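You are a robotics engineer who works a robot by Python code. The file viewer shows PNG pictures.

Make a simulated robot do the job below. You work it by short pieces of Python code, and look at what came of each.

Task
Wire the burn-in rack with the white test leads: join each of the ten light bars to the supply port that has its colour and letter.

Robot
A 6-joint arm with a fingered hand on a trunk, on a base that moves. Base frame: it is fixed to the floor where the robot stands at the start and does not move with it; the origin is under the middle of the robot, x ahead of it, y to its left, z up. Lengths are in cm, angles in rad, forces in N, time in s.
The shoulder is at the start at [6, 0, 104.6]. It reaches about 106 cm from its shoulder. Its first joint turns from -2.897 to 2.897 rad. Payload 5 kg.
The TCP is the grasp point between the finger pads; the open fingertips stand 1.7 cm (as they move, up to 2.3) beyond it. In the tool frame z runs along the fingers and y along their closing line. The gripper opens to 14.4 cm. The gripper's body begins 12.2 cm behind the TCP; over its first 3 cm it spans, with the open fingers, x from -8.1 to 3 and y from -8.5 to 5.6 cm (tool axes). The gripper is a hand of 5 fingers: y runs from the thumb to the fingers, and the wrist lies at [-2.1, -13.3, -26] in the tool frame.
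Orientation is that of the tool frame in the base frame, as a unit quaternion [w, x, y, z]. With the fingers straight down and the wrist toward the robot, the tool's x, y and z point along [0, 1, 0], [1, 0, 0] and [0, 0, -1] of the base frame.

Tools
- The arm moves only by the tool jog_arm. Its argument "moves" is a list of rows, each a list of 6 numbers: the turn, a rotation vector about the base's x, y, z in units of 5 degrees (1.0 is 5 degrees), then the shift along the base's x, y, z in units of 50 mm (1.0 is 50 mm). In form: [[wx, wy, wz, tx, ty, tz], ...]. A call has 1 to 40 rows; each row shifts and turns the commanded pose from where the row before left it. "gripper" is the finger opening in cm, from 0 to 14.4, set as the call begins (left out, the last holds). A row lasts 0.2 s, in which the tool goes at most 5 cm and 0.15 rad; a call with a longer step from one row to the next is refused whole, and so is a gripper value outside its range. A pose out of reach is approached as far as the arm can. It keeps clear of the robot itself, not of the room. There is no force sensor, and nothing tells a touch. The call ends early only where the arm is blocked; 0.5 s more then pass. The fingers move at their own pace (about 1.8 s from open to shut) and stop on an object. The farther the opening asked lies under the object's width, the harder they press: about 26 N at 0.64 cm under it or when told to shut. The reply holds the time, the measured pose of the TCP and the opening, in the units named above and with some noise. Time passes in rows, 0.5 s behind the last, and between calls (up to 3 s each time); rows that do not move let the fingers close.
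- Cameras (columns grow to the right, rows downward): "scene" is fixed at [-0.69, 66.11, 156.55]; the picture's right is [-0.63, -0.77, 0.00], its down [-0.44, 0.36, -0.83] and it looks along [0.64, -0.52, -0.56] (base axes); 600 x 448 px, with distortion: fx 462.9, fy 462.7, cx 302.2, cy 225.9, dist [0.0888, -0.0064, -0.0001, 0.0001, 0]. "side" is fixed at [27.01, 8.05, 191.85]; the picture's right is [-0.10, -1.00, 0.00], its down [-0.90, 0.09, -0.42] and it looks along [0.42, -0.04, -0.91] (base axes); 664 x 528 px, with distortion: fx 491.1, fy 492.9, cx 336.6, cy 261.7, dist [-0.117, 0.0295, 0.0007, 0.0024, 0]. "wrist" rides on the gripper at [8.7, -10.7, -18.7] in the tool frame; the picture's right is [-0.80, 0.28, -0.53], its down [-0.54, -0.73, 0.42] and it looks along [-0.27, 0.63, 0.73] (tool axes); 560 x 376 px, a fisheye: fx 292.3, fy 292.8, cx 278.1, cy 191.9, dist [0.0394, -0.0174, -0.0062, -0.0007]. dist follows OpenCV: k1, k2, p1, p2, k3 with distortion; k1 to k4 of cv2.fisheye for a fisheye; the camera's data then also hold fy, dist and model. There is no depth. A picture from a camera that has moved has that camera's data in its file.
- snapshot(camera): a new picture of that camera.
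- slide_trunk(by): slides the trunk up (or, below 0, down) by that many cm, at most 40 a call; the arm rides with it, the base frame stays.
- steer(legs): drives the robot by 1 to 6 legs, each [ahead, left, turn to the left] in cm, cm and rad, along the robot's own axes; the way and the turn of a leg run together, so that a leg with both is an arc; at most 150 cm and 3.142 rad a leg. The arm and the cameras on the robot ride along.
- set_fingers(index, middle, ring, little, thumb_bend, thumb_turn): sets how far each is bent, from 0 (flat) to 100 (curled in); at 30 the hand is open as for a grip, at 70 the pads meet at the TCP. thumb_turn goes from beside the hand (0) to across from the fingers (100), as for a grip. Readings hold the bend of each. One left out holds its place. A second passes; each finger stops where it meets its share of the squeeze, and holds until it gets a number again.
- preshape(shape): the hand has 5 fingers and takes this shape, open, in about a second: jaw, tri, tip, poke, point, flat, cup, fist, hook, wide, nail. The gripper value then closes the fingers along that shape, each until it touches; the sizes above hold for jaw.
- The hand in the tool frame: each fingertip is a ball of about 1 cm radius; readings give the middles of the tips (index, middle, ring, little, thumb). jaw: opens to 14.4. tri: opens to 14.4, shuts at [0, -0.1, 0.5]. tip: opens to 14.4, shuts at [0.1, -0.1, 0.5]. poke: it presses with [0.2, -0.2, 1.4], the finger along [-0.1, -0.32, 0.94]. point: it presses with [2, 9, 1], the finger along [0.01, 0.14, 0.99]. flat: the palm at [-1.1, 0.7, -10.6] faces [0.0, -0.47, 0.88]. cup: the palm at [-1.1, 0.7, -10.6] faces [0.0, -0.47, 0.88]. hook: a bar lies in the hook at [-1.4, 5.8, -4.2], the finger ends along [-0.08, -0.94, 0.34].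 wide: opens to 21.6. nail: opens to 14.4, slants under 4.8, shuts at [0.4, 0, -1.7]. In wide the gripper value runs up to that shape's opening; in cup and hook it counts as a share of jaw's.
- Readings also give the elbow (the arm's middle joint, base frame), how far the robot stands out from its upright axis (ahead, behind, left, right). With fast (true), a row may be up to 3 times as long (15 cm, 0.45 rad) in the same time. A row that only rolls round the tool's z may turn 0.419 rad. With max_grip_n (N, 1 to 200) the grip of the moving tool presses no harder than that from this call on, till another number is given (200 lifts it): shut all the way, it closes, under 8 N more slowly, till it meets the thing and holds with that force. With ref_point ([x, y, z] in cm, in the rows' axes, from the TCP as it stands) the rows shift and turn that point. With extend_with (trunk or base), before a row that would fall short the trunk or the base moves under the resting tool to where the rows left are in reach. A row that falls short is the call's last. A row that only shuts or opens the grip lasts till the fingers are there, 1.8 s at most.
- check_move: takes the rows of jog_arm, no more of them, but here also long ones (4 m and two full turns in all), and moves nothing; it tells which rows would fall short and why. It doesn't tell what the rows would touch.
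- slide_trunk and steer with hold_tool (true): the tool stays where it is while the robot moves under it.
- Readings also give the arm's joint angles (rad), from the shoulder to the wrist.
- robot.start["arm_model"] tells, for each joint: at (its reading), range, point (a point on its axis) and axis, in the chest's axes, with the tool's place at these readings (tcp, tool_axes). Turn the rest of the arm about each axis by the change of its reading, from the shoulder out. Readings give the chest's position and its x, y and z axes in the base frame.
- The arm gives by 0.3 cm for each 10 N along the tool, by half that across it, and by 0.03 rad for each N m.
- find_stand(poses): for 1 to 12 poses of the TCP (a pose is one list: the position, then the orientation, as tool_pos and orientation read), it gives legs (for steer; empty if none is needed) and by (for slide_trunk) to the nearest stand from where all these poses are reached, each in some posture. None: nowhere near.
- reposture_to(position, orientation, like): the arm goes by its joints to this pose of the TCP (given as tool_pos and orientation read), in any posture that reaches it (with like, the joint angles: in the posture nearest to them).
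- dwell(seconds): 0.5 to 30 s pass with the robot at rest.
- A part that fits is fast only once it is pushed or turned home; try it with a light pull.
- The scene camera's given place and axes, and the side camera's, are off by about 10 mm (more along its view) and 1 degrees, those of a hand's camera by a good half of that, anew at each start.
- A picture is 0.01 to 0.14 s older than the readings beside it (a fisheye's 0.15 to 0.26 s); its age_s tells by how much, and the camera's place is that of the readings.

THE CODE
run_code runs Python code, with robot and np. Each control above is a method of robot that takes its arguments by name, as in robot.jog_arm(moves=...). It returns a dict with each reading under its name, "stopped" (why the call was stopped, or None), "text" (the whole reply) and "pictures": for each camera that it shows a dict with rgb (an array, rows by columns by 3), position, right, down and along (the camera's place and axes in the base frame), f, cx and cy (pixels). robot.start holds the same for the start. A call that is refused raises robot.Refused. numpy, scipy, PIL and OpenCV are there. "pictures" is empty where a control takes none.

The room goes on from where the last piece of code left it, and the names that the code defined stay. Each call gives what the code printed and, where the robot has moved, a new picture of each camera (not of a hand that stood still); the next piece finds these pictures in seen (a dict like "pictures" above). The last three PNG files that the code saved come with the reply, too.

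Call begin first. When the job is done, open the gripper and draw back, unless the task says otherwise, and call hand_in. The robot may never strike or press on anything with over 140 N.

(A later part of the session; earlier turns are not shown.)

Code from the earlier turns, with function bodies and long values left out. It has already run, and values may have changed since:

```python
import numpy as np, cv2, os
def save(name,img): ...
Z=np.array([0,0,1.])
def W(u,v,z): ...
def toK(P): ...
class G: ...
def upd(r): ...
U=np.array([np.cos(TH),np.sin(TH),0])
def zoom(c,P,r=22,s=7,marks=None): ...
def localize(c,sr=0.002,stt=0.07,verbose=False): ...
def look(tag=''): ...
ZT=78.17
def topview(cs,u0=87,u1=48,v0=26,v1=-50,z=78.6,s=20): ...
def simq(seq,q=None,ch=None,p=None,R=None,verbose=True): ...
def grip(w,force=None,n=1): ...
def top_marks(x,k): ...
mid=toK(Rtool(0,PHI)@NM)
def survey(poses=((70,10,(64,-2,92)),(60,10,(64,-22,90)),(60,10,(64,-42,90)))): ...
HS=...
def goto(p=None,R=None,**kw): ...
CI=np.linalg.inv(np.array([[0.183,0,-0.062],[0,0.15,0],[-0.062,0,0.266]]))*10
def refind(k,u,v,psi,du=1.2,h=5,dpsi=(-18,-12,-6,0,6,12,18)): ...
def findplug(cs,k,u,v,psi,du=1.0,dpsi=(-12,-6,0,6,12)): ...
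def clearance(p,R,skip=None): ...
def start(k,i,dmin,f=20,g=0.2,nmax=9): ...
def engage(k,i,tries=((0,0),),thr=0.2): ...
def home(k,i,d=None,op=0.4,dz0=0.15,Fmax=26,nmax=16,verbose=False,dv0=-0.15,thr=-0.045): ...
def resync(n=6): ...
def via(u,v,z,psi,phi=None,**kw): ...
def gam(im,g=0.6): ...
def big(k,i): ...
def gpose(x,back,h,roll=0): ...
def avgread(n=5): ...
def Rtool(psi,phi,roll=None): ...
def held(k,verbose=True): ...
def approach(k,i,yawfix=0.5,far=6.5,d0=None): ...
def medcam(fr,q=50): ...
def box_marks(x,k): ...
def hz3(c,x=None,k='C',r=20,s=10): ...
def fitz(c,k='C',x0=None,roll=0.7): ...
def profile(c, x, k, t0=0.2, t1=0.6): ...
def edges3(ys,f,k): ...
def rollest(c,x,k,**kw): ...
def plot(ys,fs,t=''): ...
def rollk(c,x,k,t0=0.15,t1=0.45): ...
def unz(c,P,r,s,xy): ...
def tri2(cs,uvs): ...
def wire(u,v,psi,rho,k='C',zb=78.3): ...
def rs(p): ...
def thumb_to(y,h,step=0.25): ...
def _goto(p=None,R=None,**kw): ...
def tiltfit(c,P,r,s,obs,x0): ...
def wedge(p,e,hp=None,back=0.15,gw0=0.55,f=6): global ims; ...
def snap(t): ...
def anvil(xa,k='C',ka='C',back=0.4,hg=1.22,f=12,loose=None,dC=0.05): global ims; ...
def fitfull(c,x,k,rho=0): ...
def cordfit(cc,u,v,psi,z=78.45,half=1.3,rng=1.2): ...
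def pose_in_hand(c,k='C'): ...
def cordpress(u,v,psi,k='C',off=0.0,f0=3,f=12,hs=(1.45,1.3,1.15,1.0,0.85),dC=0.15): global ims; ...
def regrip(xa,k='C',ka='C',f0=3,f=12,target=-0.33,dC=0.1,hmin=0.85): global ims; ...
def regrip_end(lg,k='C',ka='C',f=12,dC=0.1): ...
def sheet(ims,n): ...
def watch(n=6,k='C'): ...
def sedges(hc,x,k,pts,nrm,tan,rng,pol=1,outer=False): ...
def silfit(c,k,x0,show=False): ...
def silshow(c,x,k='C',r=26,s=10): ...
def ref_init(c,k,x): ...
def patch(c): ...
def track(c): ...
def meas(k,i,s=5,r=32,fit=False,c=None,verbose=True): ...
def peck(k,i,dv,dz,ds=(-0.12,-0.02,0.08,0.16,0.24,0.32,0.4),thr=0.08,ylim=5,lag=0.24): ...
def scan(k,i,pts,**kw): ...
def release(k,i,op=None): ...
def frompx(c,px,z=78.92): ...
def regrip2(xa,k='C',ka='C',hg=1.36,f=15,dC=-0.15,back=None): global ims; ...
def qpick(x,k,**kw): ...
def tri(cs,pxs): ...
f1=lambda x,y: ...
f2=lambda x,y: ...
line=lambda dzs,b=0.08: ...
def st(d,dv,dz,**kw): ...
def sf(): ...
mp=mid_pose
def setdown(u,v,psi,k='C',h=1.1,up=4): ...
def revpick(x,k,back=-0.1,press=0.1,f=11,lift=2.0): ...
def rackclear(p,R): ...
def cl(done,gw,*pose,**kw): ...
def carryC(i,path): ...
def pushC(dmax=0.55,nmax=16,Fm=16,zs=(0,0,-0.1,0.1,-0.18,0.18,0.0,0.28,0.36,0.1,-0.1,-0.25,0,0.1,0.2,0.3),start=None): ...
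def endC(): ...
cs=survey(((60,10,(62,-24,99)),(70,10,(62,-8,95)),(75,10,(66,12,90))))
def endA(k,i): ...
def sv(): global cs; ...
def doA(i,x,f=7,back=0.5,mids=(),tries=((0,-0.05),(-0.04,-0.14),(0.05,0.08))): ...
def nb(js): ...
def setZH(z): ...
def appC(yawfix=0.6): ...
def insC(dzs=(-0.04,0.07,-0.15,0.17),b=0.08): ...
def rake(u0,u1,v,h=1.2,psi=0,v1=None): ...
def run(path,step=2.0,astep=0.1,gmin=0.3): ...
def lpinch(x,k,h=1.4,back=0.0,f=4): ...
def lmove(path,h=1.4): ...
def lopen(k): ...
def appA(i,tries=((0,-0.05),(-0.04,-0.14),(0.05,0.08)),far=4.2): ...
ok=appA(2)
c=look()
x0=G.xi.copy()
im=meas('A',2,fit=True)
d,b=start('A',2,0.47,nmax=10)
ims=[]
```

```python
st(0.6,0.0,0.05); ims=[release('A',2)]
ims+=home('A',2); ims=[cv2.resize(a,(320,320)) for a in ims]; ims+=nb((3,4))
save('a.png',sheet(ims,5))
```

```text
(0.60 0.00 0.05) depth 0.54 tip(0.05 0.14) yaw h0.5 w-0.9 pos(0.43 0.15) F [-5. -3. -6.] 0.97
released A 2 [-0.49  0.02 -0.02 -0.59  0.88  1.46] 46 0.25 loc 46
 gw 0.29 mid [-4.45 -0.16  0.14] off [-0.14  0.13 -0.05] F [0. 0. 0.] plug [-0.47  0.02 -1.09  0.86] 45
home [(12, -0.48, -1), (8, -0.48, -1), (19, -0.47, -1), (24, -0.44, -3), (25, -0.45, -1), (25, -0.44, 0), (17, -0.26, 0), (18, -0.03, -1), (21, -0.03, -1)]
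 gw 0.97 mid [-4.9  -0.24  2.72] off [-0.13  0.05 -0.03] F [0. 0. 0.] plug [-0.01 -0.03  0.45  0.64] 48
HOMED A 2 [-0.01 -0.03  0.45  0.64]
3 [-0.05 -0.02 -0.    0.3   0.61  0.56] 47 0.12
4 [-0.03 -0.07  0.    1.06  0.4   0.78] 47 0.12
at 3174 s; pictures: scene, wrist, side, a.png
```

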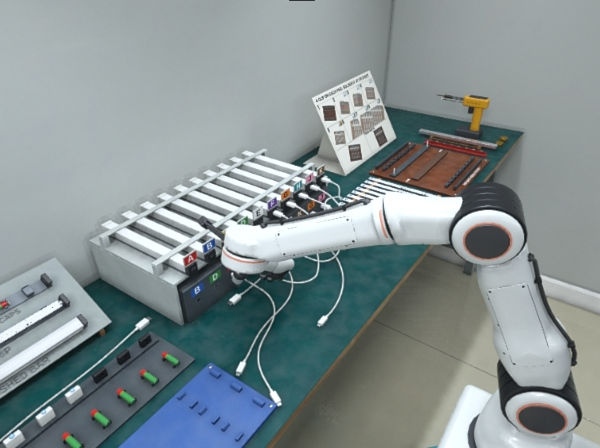

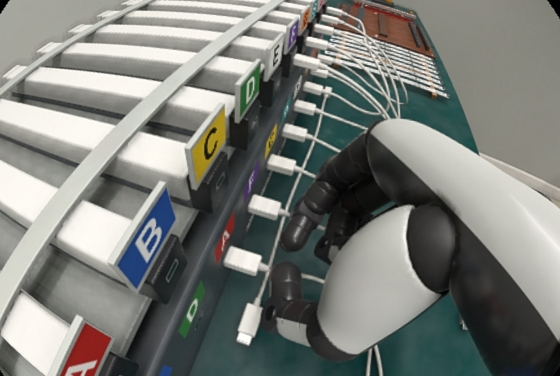

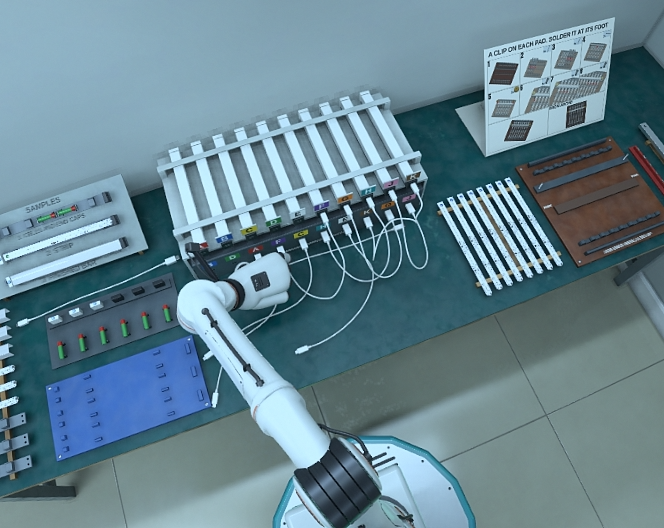

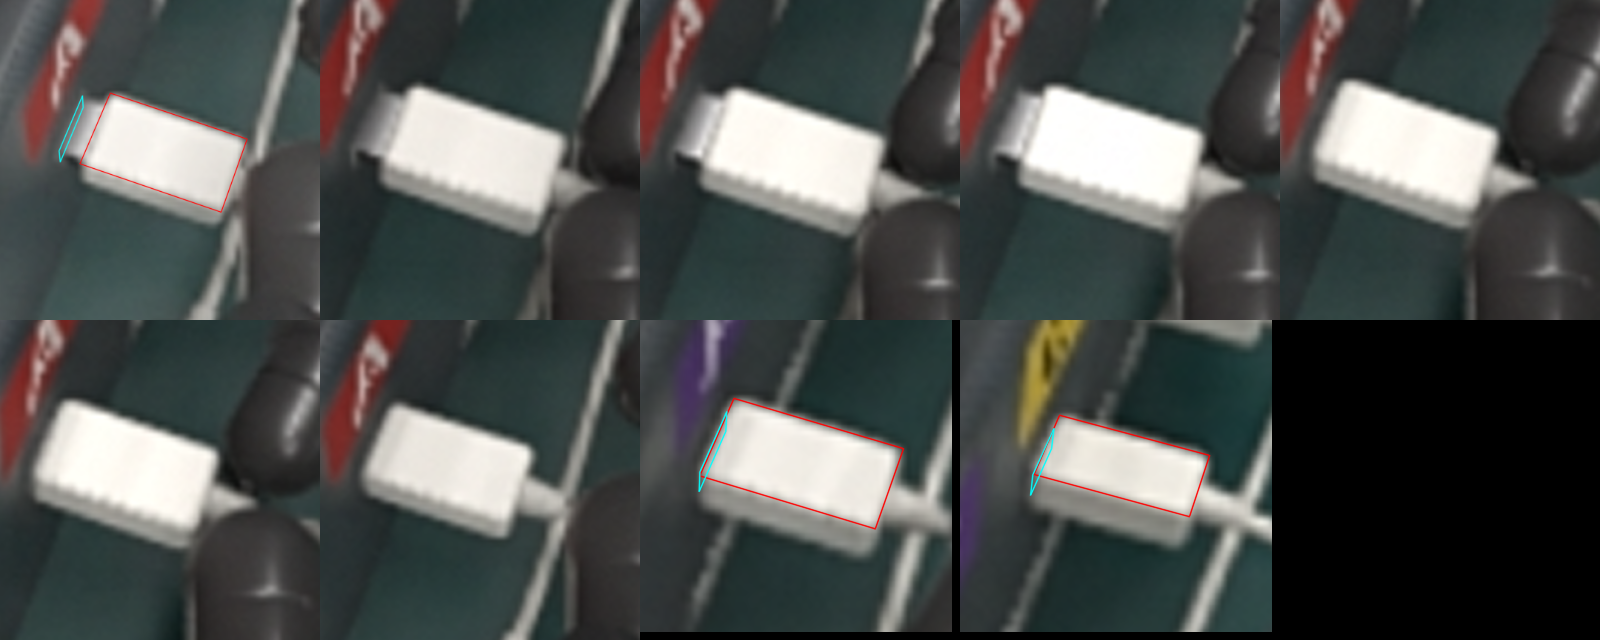

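```python
goto(G.cp+3*Z-3*U,step=1.5); via(68,8,92,0,step=2.5,grip=2.6,force=20); robot.dwell(seconds=0.5)
c=localize(look()); x1=findplug([c]+cs,'A',80.8,3.2,90)
upd(robot.preshape(shape='point')); print(G.last['fingertips'],G.last['shape'])
```

```text
plug A [80.72  3.23 78.68 89.72 -0.26 -0.53] 89 0.14
[[2.02, 9.43, -0.24], [-1.25, -1.06, -7.51], [-3.51, -1.62, -8.13], [-5.47, -1.57, -8.79], [2.59, 4.66, -3.87]] point
at 3179 s; pictures: scene, wrist, side
```

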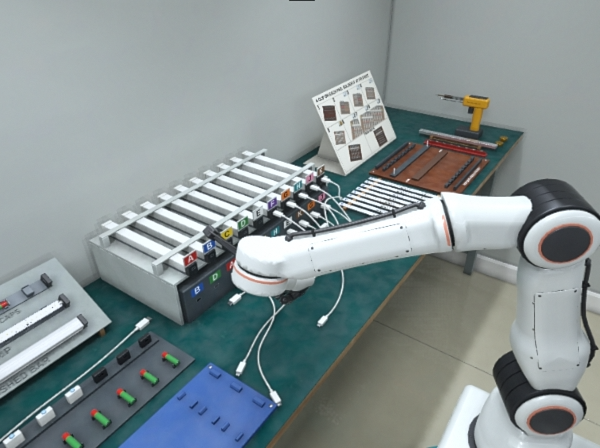

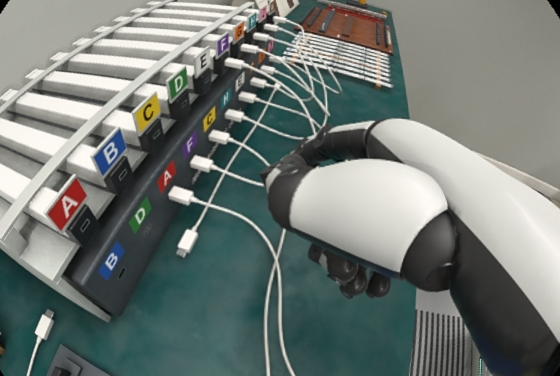

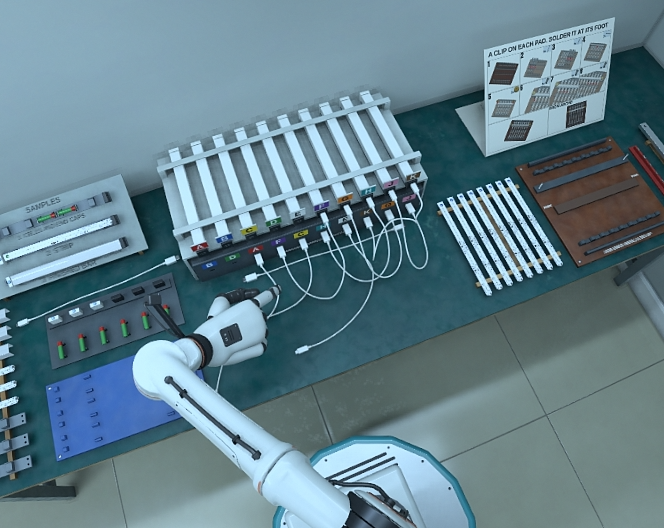

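```python
IT=np.array(G.last['fingertips'][0])
def ipose(u,v,h,psi=0,phi=28):
    R=Rtool(psi,phi); return W(u,v,ZT+h)-R@IT,R
print(simq([ipose(78,4,8),ipose(81,3.2,4),ipose(81,3.2,1.7),ipose(75,11,1.7)]))
goto(*ipose(78,4,8),step=2); goto(*ipose(81.0,3.4,4),step=1.2); robot.dwell(seconds=0.5); c=localize(look()); e=toK(c['Tp']-G.cp); print(e,toK(G.p-G.cp))
ims=[c['rgb'][150:330,180:360]]
goto(*ipose(81.0-e[0],3.4-e[1],2.4),step=0.6); goto(*ipose(81.0-e[0],3.4-e[1],1.73-e[2]),step=0.2,tol=1.2); print(toK(G.p+G.R@IT)-[0,0,ZT],G.last['fingertips'][0])
goto(*ipose(78.5,6,1.73-e[2]),step=0.4,tol=1.2); robot.dwell(seconds=0.5)
s=robot.snapshot(camera='side')['pictures']['side']['rgb']
save('a.png',sheet([cv2.resize(ims[0],None,fx=3,fy=3),cv2.resize(look()['rgb'][150:330,180:360],None,fx=3,fy=3),cv2.resize(s[230:320,200:290],None,fx=6,fy=6,interpolation=cv2.INTER_CUBIC)],3))
```

```text
[76.329 13.43  85.01 ] [-0.56   0.377  0.     1.531 -1.293  1.615  2.074] E 0.00 marg 0.84 q6min 1.62 wrist [ 62.269  26.73  106.981]
[79.329 12.63  81.01 ] [-0.52   0.467  0.     1.5   -1.277  1.528  2.128] E 0.00 marg 0.87 q6min 1.53 wrist [ 65.269  25.93  102.981]
[79.329 12.63  78.71 ] [-0.52   0.489  0.     1.527 -1.273  1.487  2.181] E 0.00 marg 0.82 q6min 1.49 wrist [ 65.269  25.93  100.681]
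[73.329 20.43  78.71 ] [-0.688  0.481  0.     1.538 -1.284  1.626  2.236] E 0.00 marg 0.77 q6min 1.52 wrist [ 59.269  33.73  100.681]
True
[-0.1    0.134 -0.023] [-0.16  -0.019 -0.02 ]
[80.944  3.391  1.829] [2.02, 9.06, -0.15]
at 3187 s; pictures: scene, wrist, side, a.png
```

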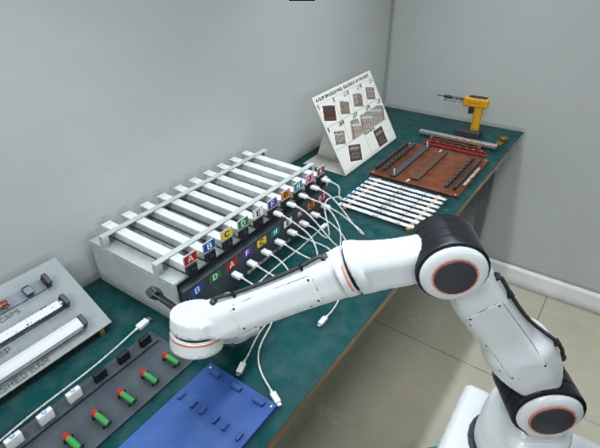

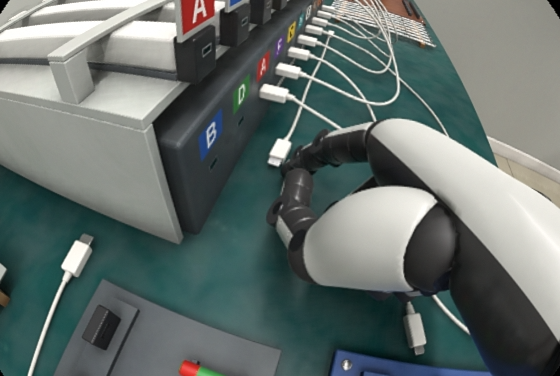

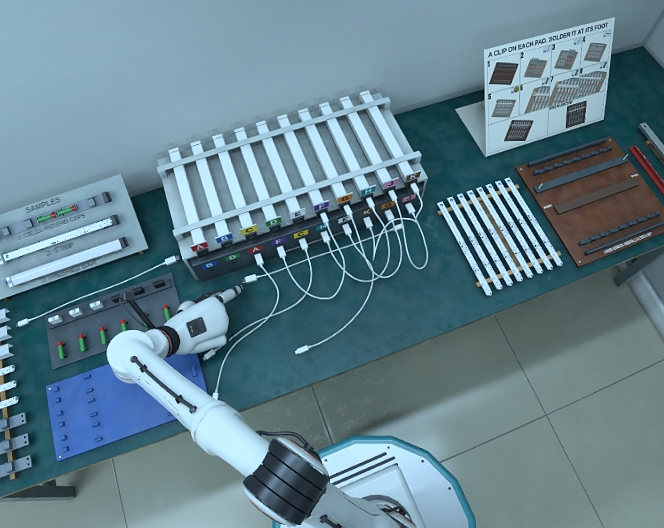

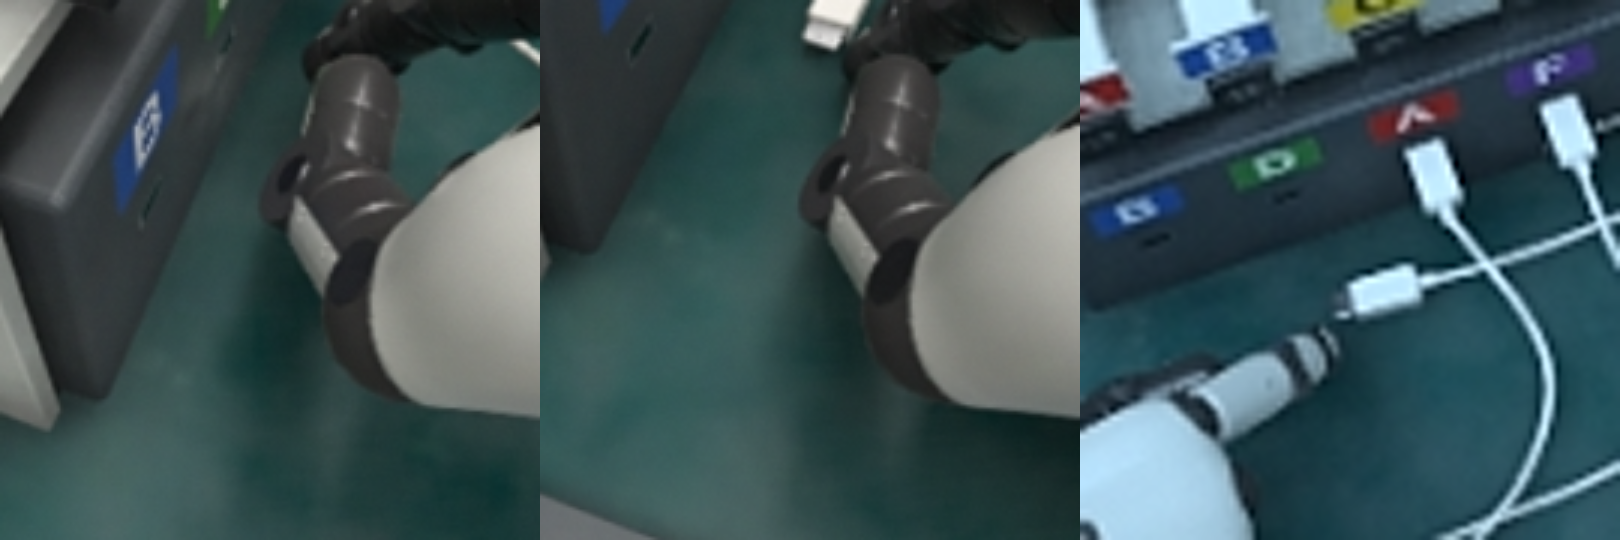

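```python
c=localize(look()); x1=findplug([c],'A',80.4,3.3,92); e=toK(c['Tp']-G.cp)
goto(*ipose(78.5,6,4.0),step=1); goto(*ipose(x1[0]+1.95-e[0],x1[1]-0.3,3.2),step=1); goto(*ipose(x1[0]+1.95-e[0],x1[1]-0.3,1.25-e[2]),step=0.3,tol=1.2); print(toK(G.p+G.R@IT)-[0,0,ZT],G.last['fingertips'][0])
goto(*ipose(78.2,x1[1]-0.3,1.25-e[2]),step=0.4,tol=1.2); goto(*ipose(78.7,x1[1]-0.3,1.6),step=0.5); goto(*ipose(78,x1[1]+1,4),step=1); goto(*ipose(76,9,4),step=1.5); robot.dwell(seconds=0.5)
c=localize(look()); x1=findplug([c],'A',76.4,3.0,102,du=1.3,dpsi=(-16,-8,0,8,16))
save('a.png',zoom(c,W(*x1[:3]),40,6,top_marks(x1,'A')))
```

```text
plug A [80.44  3.36 78.67 87.23 -0.23  0.02] 32 0.06
[82.461  3.142  1.246] [2.04, 8.79, -0.04]
plug A [ 76.6    2.88  78.67 110.71  -0.01   0.03] 15 0.18
at 3197 s; pictures: scene, wrist, side, a.png
```

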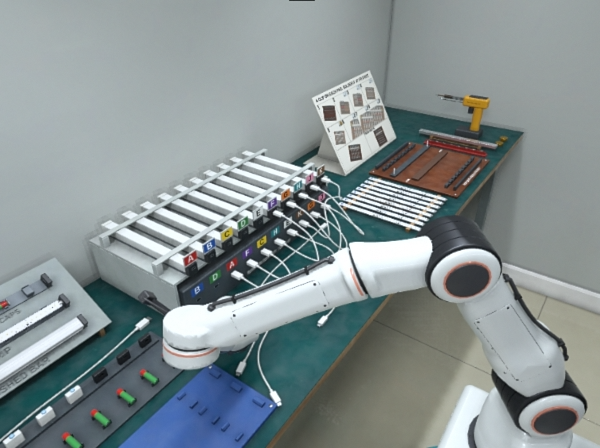

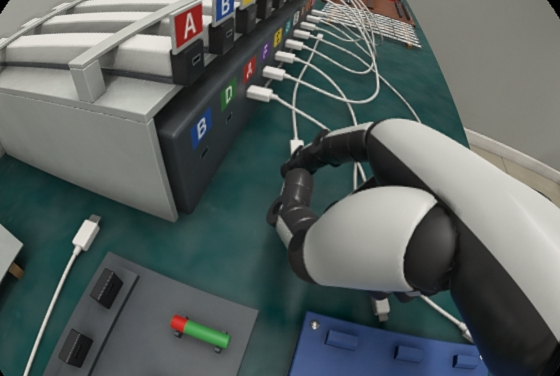

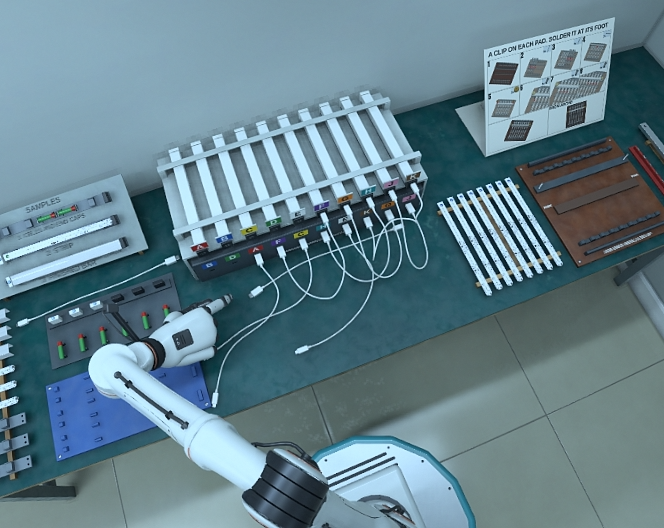

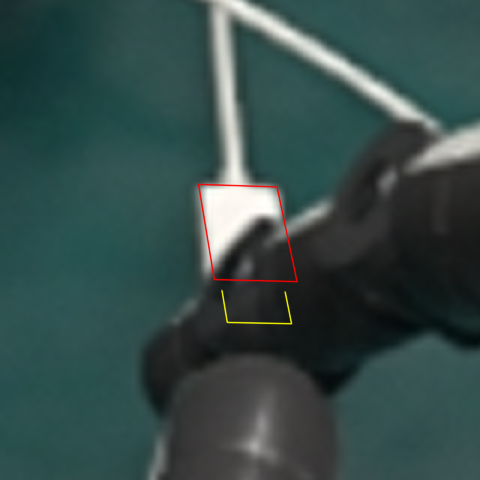

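```python
IT=np.array(G.last['fingertips'][0]); print(IT)
goto(*ipose(78.3,2.5,4),step=1.5); goto(*ipose(78.65,0.9,2.6),step=0.7); goto(*ipose(78.65,0.9,1.15),step=0.3,tol=1.2)
goto(*ipose(78.2,1.2,1.15),step=0.3); goto(*ipose(74.4,10.4,1.15),step=0.5); goto(*ipose(74.9,10.0,1.5),step=0.5); goto(*ipose(74.5,9.5,5),step=1.2); goto(*ipose(70,4,11),step=2)
upd(robot.preshape(shape='nail')); grip(2.6,20,4); print(G.last['fingertips'],G.last['grip_width'])
via(70,11,87,50,step=2.5)
x,im=refind('A',72.7,12.2,110,du=1.5,dpsi=(-24,-16,-8,0,8,16,24)); print(rollk(G.fc,x,'A'))
save('a.png',im)
```

```text
[ 2.03  8.87 -0.02]
[[0.27, 2.33, -1.59], [-1.22, -0.5, -6.73], [-3.51, -1.06, -7.93], [-5.14, -1.21, -8.82], [0.3, -2.49, -1.84]] 2.64
plug A [ 71.2   11.24  78.67 134.     0.     0.  ] 0 9
(np.float64(-97.19985978823316), np.float64(10.663767369867738), np.float64(-20.770468779736884), np.float64(7.099510684544118))
at 3218 s; pictures: scene, wrist, side, a.png
```

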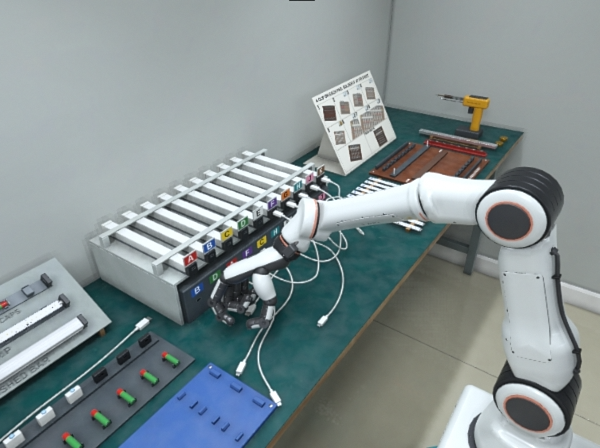

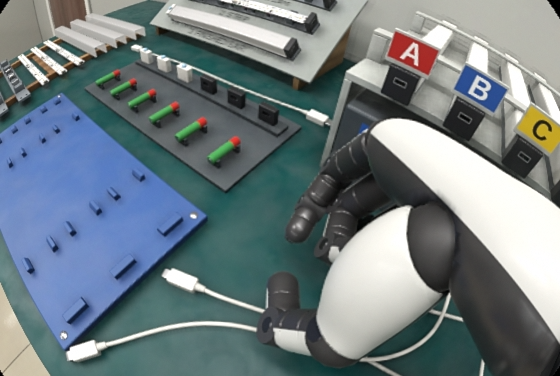

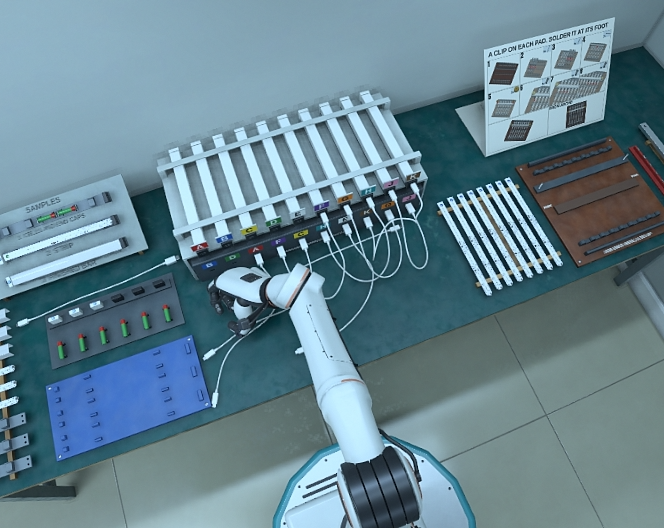

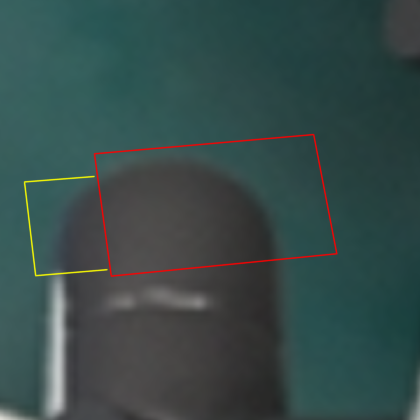

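```python
via(68,10,91,80,step=2.5); save('b.png',sv()); print(G.last['fingertips'])
```

```text
[[0.27, 2.33, -1.59], [-1.22, -0.5, -6.73], [-3.51, -1.06, -7.93], [-5.14, -1.21, -8.82], [0.3, -2.49, -1.84]]
at 3227 s; pictures: scene, wrist, side, b.png
```

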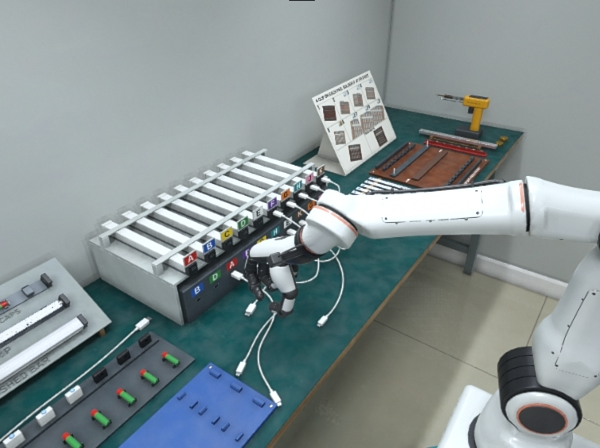

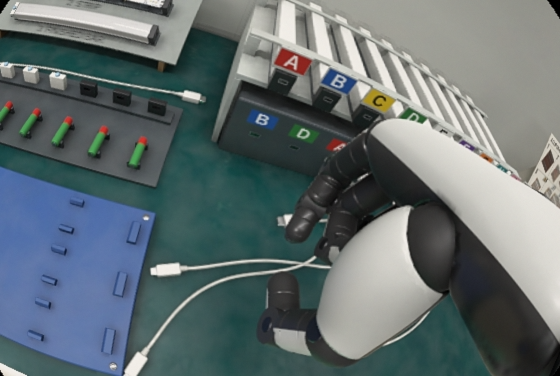

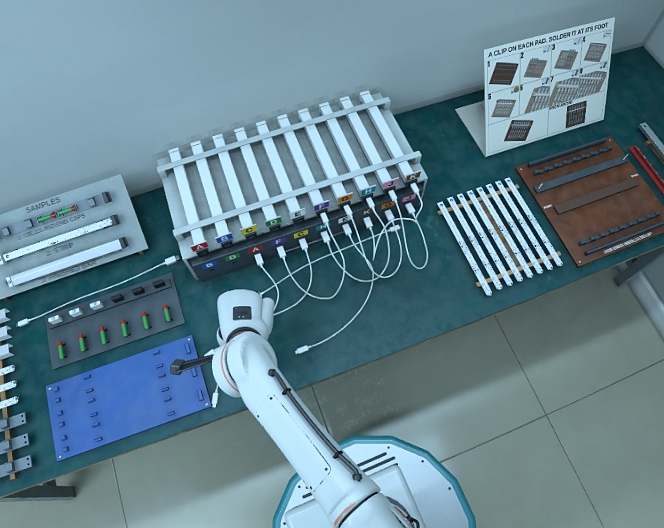

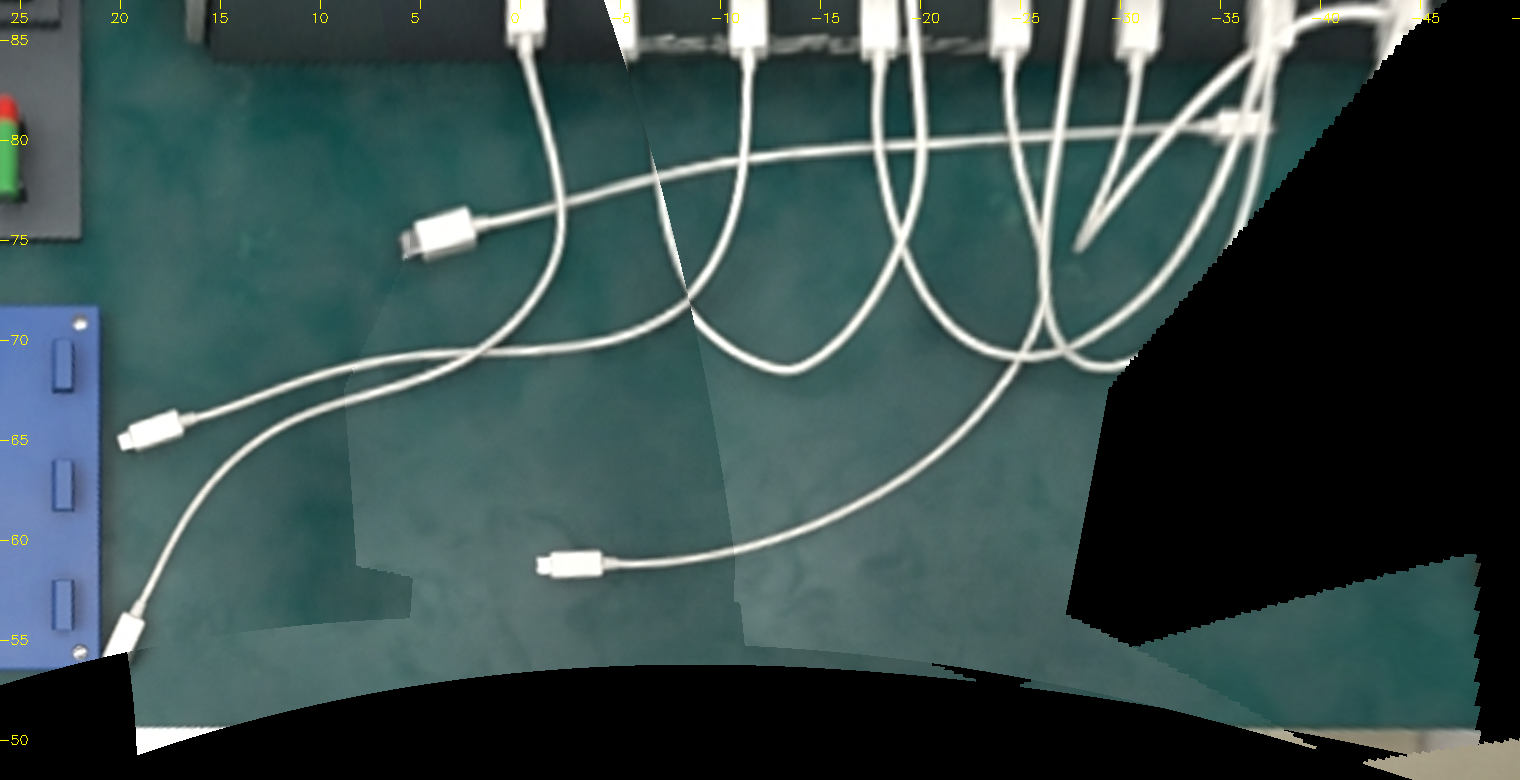

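```python
x1=findplug(cs,'A',75.4,3.8,106)
gw0=G.last['grip_width']; G.last['grip_width']=2.2
for ps in (80,88,96,106):
    x=x1.copy(); x[3]=ps; P,R=gpose(x,-0.3,1.4); H=toK(P+HS[:,:3]@R.T); 
    cord=np.array([(81,-0.1,83.1),(80,-0.4,83),(78.5,-1,82.6),(77,-1.6,82),(75,-1.9,81.2),(73,-1.2,80.3)])
    d=np.linalg.norm(H[:,None]-cord[None],axis=2)-HS[:,3:4]-0.2
    print(ps,clearance(P,R),d.min(0).round(1))
G.last['grip_width']=gw0; print(HS.round(1))
```

```text
plug A [ 75.23   3.68  78.66 106.48  -0.04  -0.21] 93 0.17
80 (np.float64(-0.12804791057685294), 'A2') [ 0.7  0.8  0.7  0.3 -0.4  0.7]
88 (np.float64(0.7992070539329146), 'A2') [ 1.3  0.9  0.5  0.7 -0.4  1.3]
96 (np.float64(0.847250932713743), 'rack') [1.4 0.9 0.7 0.2 0.2 2. ]
106 (np.float64(0.15610414975318698), 'A3') [0.9 0.8 1.1 0.  1.  2.8]
[[  0.4   2.   -1.6   1. ]
 [  0.5   4.5  -2.    1. ]
 [  0.8   6.7  -5.    1.1]
 [  0.9   5.9  -8.    1.1]
 [  1.    5.  -11.    1.4]
 [  0.3  -2.1  -1.8   1. ]
 [  0.3  -5.4  -2.7   1.2]
 [  0.3  -6.5  -7.5   1.6]
 [  1.   -5.5 -11.    2.2]
 [ -1.4   4.3  -4.6   1.1]
 [ -1.3   0.6  -4.4   1. ]
 [ -3.8   3.8  -5.5   1.1]
 [ -3.6   0.3  -5.4   1. ]
 [ -6.    2.8  -6.7   1.1]
 [ -6.8   2.  -11.5   1.4]
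 [ -2.    0.  -13.    3.5]
 [ -5.5  -3.  -14.5   2.5]
 [ -2.   -5.  -16.    3.3]
 [ -2.   -9.  -20.5   3.5]
 [ -2.1 -13.3 -26.    5. ]
 [  9.7 -11.  -19.4   2.1]]
at 3227 s; pictures: none, as the robot has not moved
```

```python
via(72,6,88,96,step=2.5,grip=2.2,force=20)
x=x1.copy(); x[3]=97
lpinch(x,'A',h=1.38,back=-0.2); lmove([(74.6,9,97),(74,15.5,95)],h=1.36); lopen('A')
x,im=refind('A',73.9,15.3,98,du=1.2); print(rollk(G.fc,x,'A'))
save('a.png',im)
p1=[(74,19,85,95,28),(74,28,90,93,34),(74,35,97,92,42),(74,30,109,90,52),(73,16,122,88,58),(62,0,123,86,58),(55,-24,123,85,58)]
p2=[(54.6,-24.5,119.5,85,58),(54.6,-17,116,86,56),(55,-7,109,88,50),(55.5,2,100,90,42),(56.3,8,91,90,34),(57.3,12,84,90,28),(58,13,79.4,88,28)]
print(simq([mp(*p) for p in p1+p2]))
```

```text
pinch 0.82
0.88 0.83 plug A [ 73.93  15.05  78.67 101.99   0.01   0.25] 44 0.17
(np.float64(-5.8603509082279075), np.float64(1.58202961354056), np.float64(0.31193758917763303), np.float64(1.4107491383178847))
[74.025 19.52  83.326] [-0.159  0.153  0.     1.874  0.587  0.572 -0.43 ] E 0.00 marg 0.65 q6min 0.57 wrist [ 62.001   4.354 105.297]
[74.034 28.691 88.39 ] [-0.308  0.163  0.     1.774  0.487  0.543 -0.111] E 0.00 marg 0.71 q6min 0.54 wrist [ 61.604  11.737 108.77 ]
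[74.038 35.908 95.501] [-0.398  0.179  0.     1.639  0.459  0.571  0.083] E 0.00 marg 0.82 q6min 0.55 wrist [ 61.408  16.497 113.418]
[ 74.07   31.152 107.681] [-0.267  0.076  0.     1.553  0.567  0.778  0.008] E 0.00 marg 0.94 q6min 0.61 wrist [ 60.77    9.371 122.033]
[ 73.115  17.281 120.809] [ 0.049  0.019  0.     1.353  0.565  1.213 -0.132] E 0.00 marg 1.03 q6min 0.83 wrist [ 59.015  -5.403 132.806]
[ 62.159   1.276 121.809] [ 0.498 -0.192  0.     1.543  0.569  1.655 -0.518] E 0.00 marg 1.02 q6min 1.26 wrist [ 47.276 -20.902 133.806]
[ 55.182 -22.727 121.809] [ 1.041  0.132  0.     1.197  0.302  2.355 -1.097] E 0.00 marg 0.51 q6min 1.74 wrist [ 39.914 -44.642 133.806]
[ 54.782 -23.227 118.309] [ 1.053  0.106  0.     1.317  0.309  2.31  -1.161] E 0.00 marg 0.53 q6min 2.31 wrist [ 39.514 -45.142 130.306]
[ 54.756 -15.766 114.765] [ 0.951 -0.088  0.     1.598  0.391  2.108 -1.106] E 0.00 marg 0.62 q6min 2.11 wrist [ 39.903 -37.513 127.563]
[ 55.109  -5.898 107.642] [ 0.733 -0.302  0.     1.914  0.49   1.76  -0.994] E 0.00 marg 0.65 q6min 1.76 wrist [ 41.074 -26.688 122.745]
[55.57   2.906 98.501] [ 0.43  -0.437  0.     2.172  0.573  1.323 -0.831] E 0.00 marg 0.39 q6min 1.32 wrist [ 42.27  -16.052 116.418]
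[56.37   8.688 89.39 ] [ 0.14  -0.45   0.     2.345  0.617  0.879 -0.635] E 0.00 marg 0.22 q6min 0.88 wrist [ 43.07   -7.592 109.77 ]
[57.37  12.516 82.326] [-0.072 -0.362  0.     2.419  0.632  0.547 -0.467] E 0.00 marg 0.15 q6min 0.55 wrist [ 44.07   -1.544 104.297]
[58.088 13.513 77.726] [-0.121 -0.275  0.     2.475  0.87   0.376 -0.583] E 0.00 marg 0.09 q6min 0.38 wrist [44.305 -0.074 99.697]
True
at 3243 s; pictures: scene, wrist, side, a.png
```

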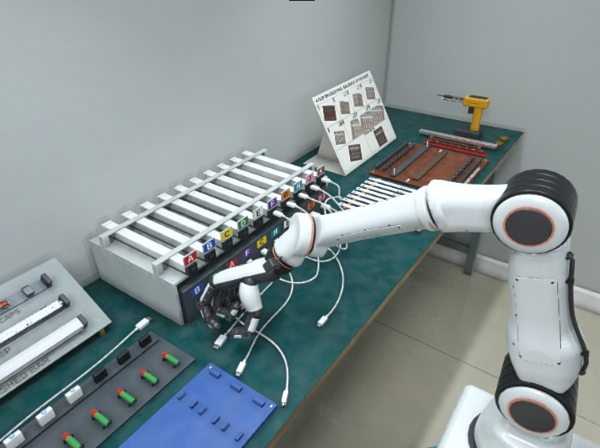

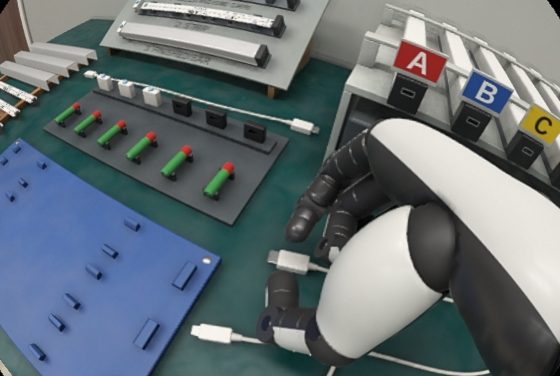

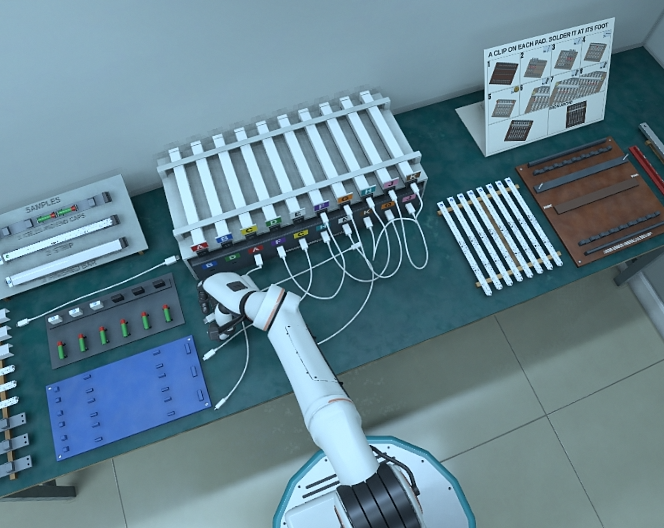

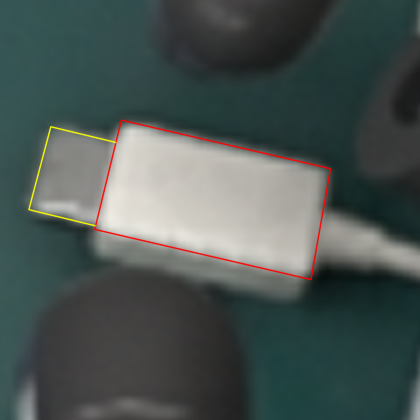

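```python
via(68,12,90,80,step=2.5)
cs=survey(((60,10,(62,-24,99)),(70,10,(62,-8,95)),(75,10,(64,10,90)),(85,10,(60,14,92)))); save('b.png',topview(cs))
```

```text
at 3253 s; pictures: scene, wrist, side, b.png
```

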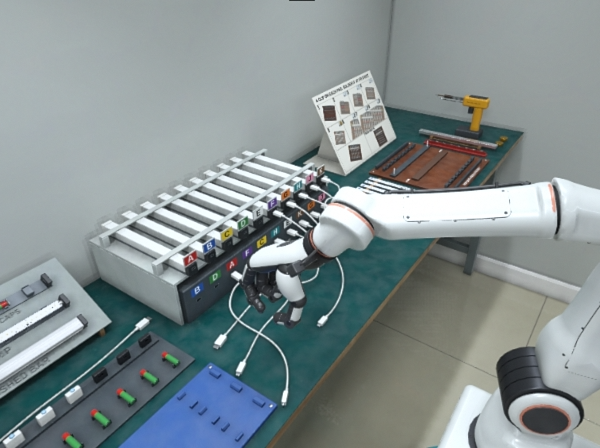

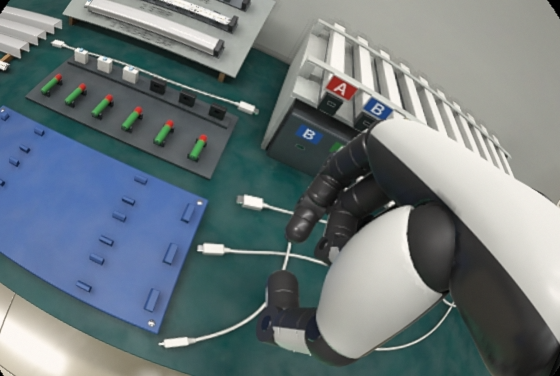

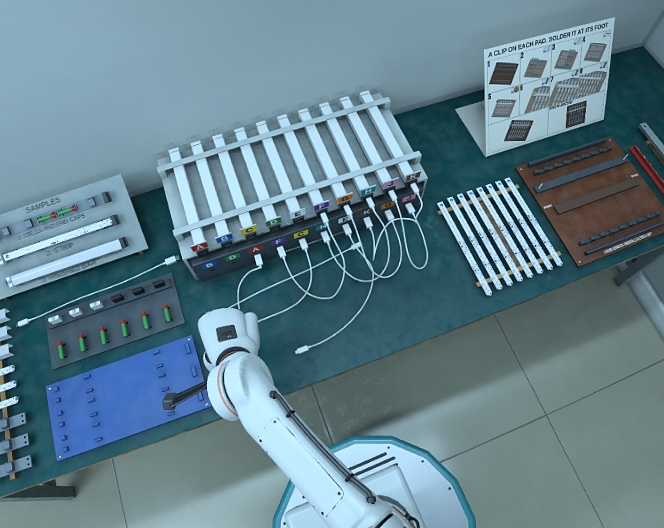

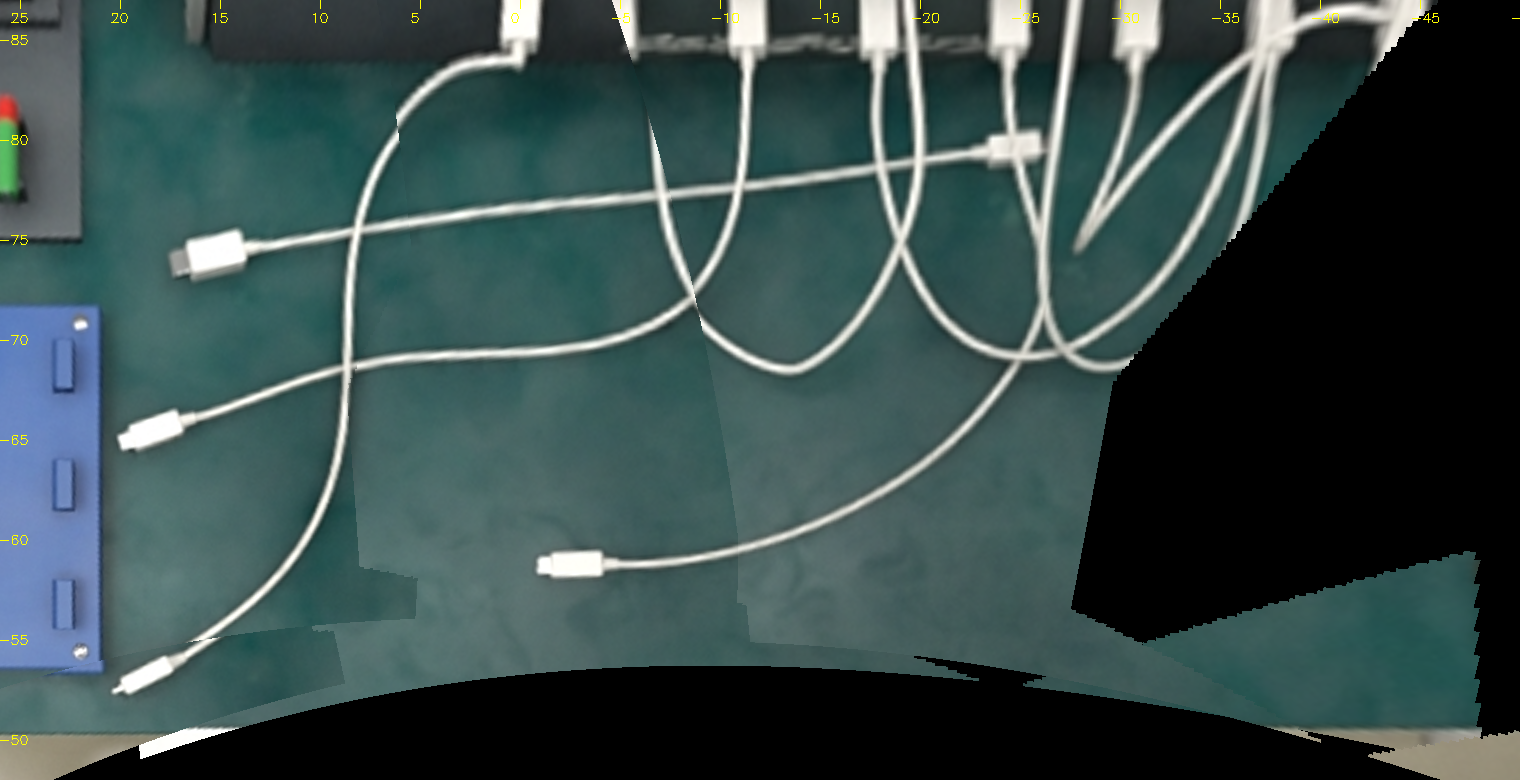

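```python
via(68,15,88,40,step=2.5,grip=0.3,force=10); via(77,16,ZT+5,0,step=2); via(77.3,16,ZT+3.0,0,step=1)
via(77.3,3.5,ZT+3.0,0,step=0.8); via(77,6,ZT+3.3,0,step=1); via(76,7,ZT+8,0,step=2,grip=1.1,force=20); robot.dwell(seconds=0.5)
ims=nb((2,3)); save('a.png',sheet(ims,2))
via(68,10,91,40,step=2.5,grip=2.6,force=20)
cs=survey(((60,10,(62,-24,99)),(70,10,(62,-8,95)),(75,10,(64,10,90)),(85,10,(60,14,92)))); save('b.png',topview(cs))
```

```text
2 [-0.15  0.23  0.   -4.39  3.27  0.46] 47 0.11
3 [-0.06  0.04  0.01  0.08  1.7  -0.59] 47 0.1
at 3273 s; pictures: scene, wrist, side, a.png, b.png
```

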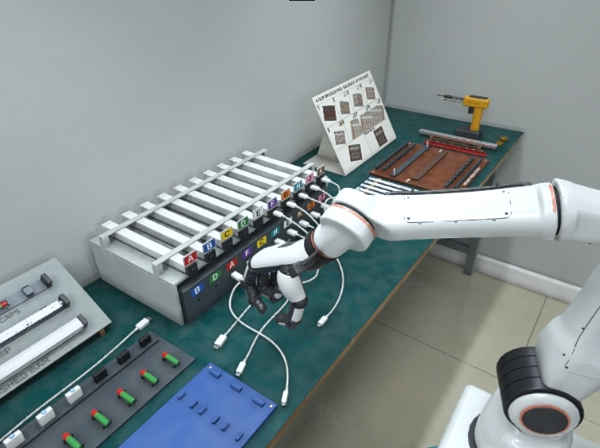

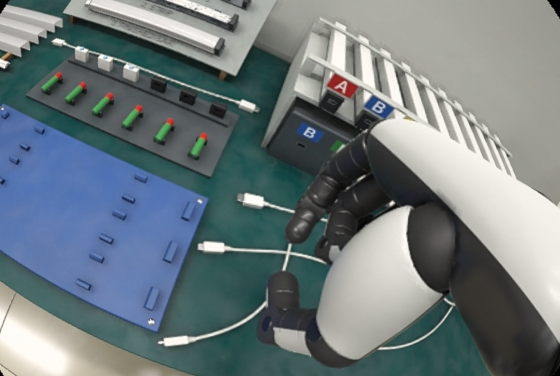

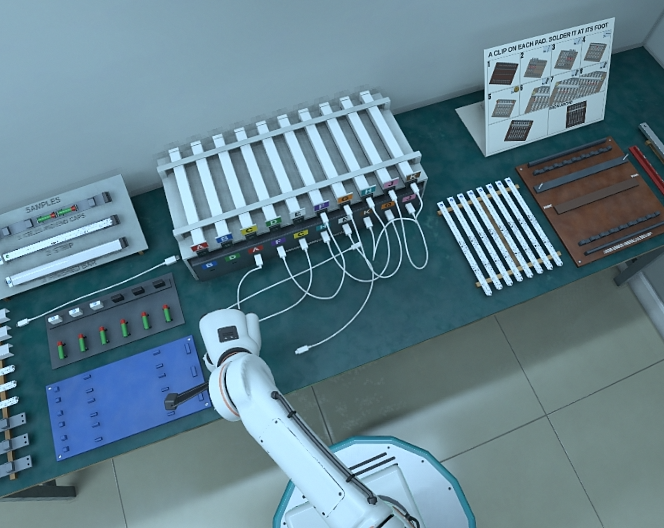

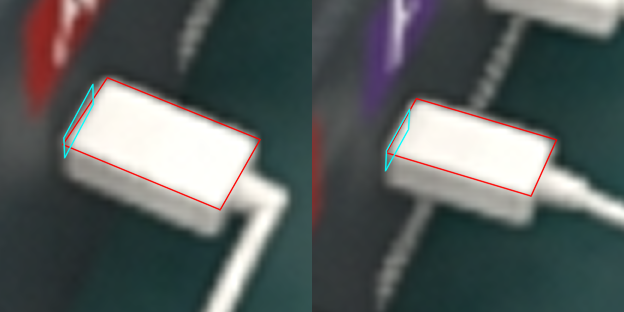

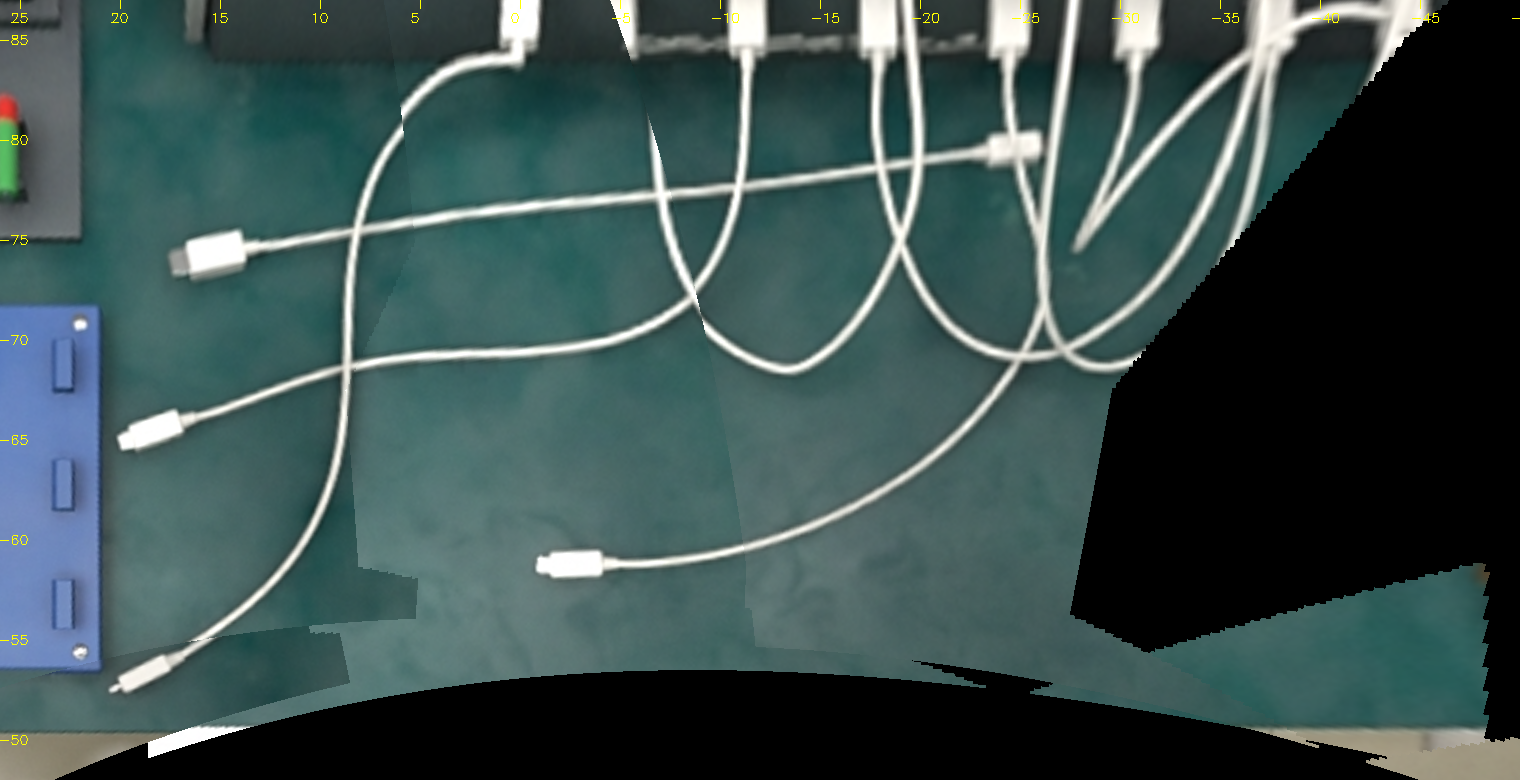

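```python
via(70,15,88,40,step=2.5,grip=0.3,force=10); via(78,16.5,ZT+5,0,step=2); via(78.6,16.5,ZT+1.5,0,step=0.8)
via(77.8,9,ZT+1.5,0,step=0.8); via(76.8,4.2,ZT+1.6,0,step=0.7); via(76.6,7,ZT+1.8,0,step=1); via(76,7,ZT+8,0,step=2,grip=1.1,force=20); robot.dwell(seconds=0.5)
ims=nb((2,3)); save('a.png',sheet(ims,2))
```

```text
2 [-0.13  0.21 -0.   -4.48  2.19  0.49] 47 0.14
3 [-0.06  0.04  0.01  0.09  1.65 -0.53] 46 0.12
at 3286 s; pictures: scene, wrist, side, a.png
```

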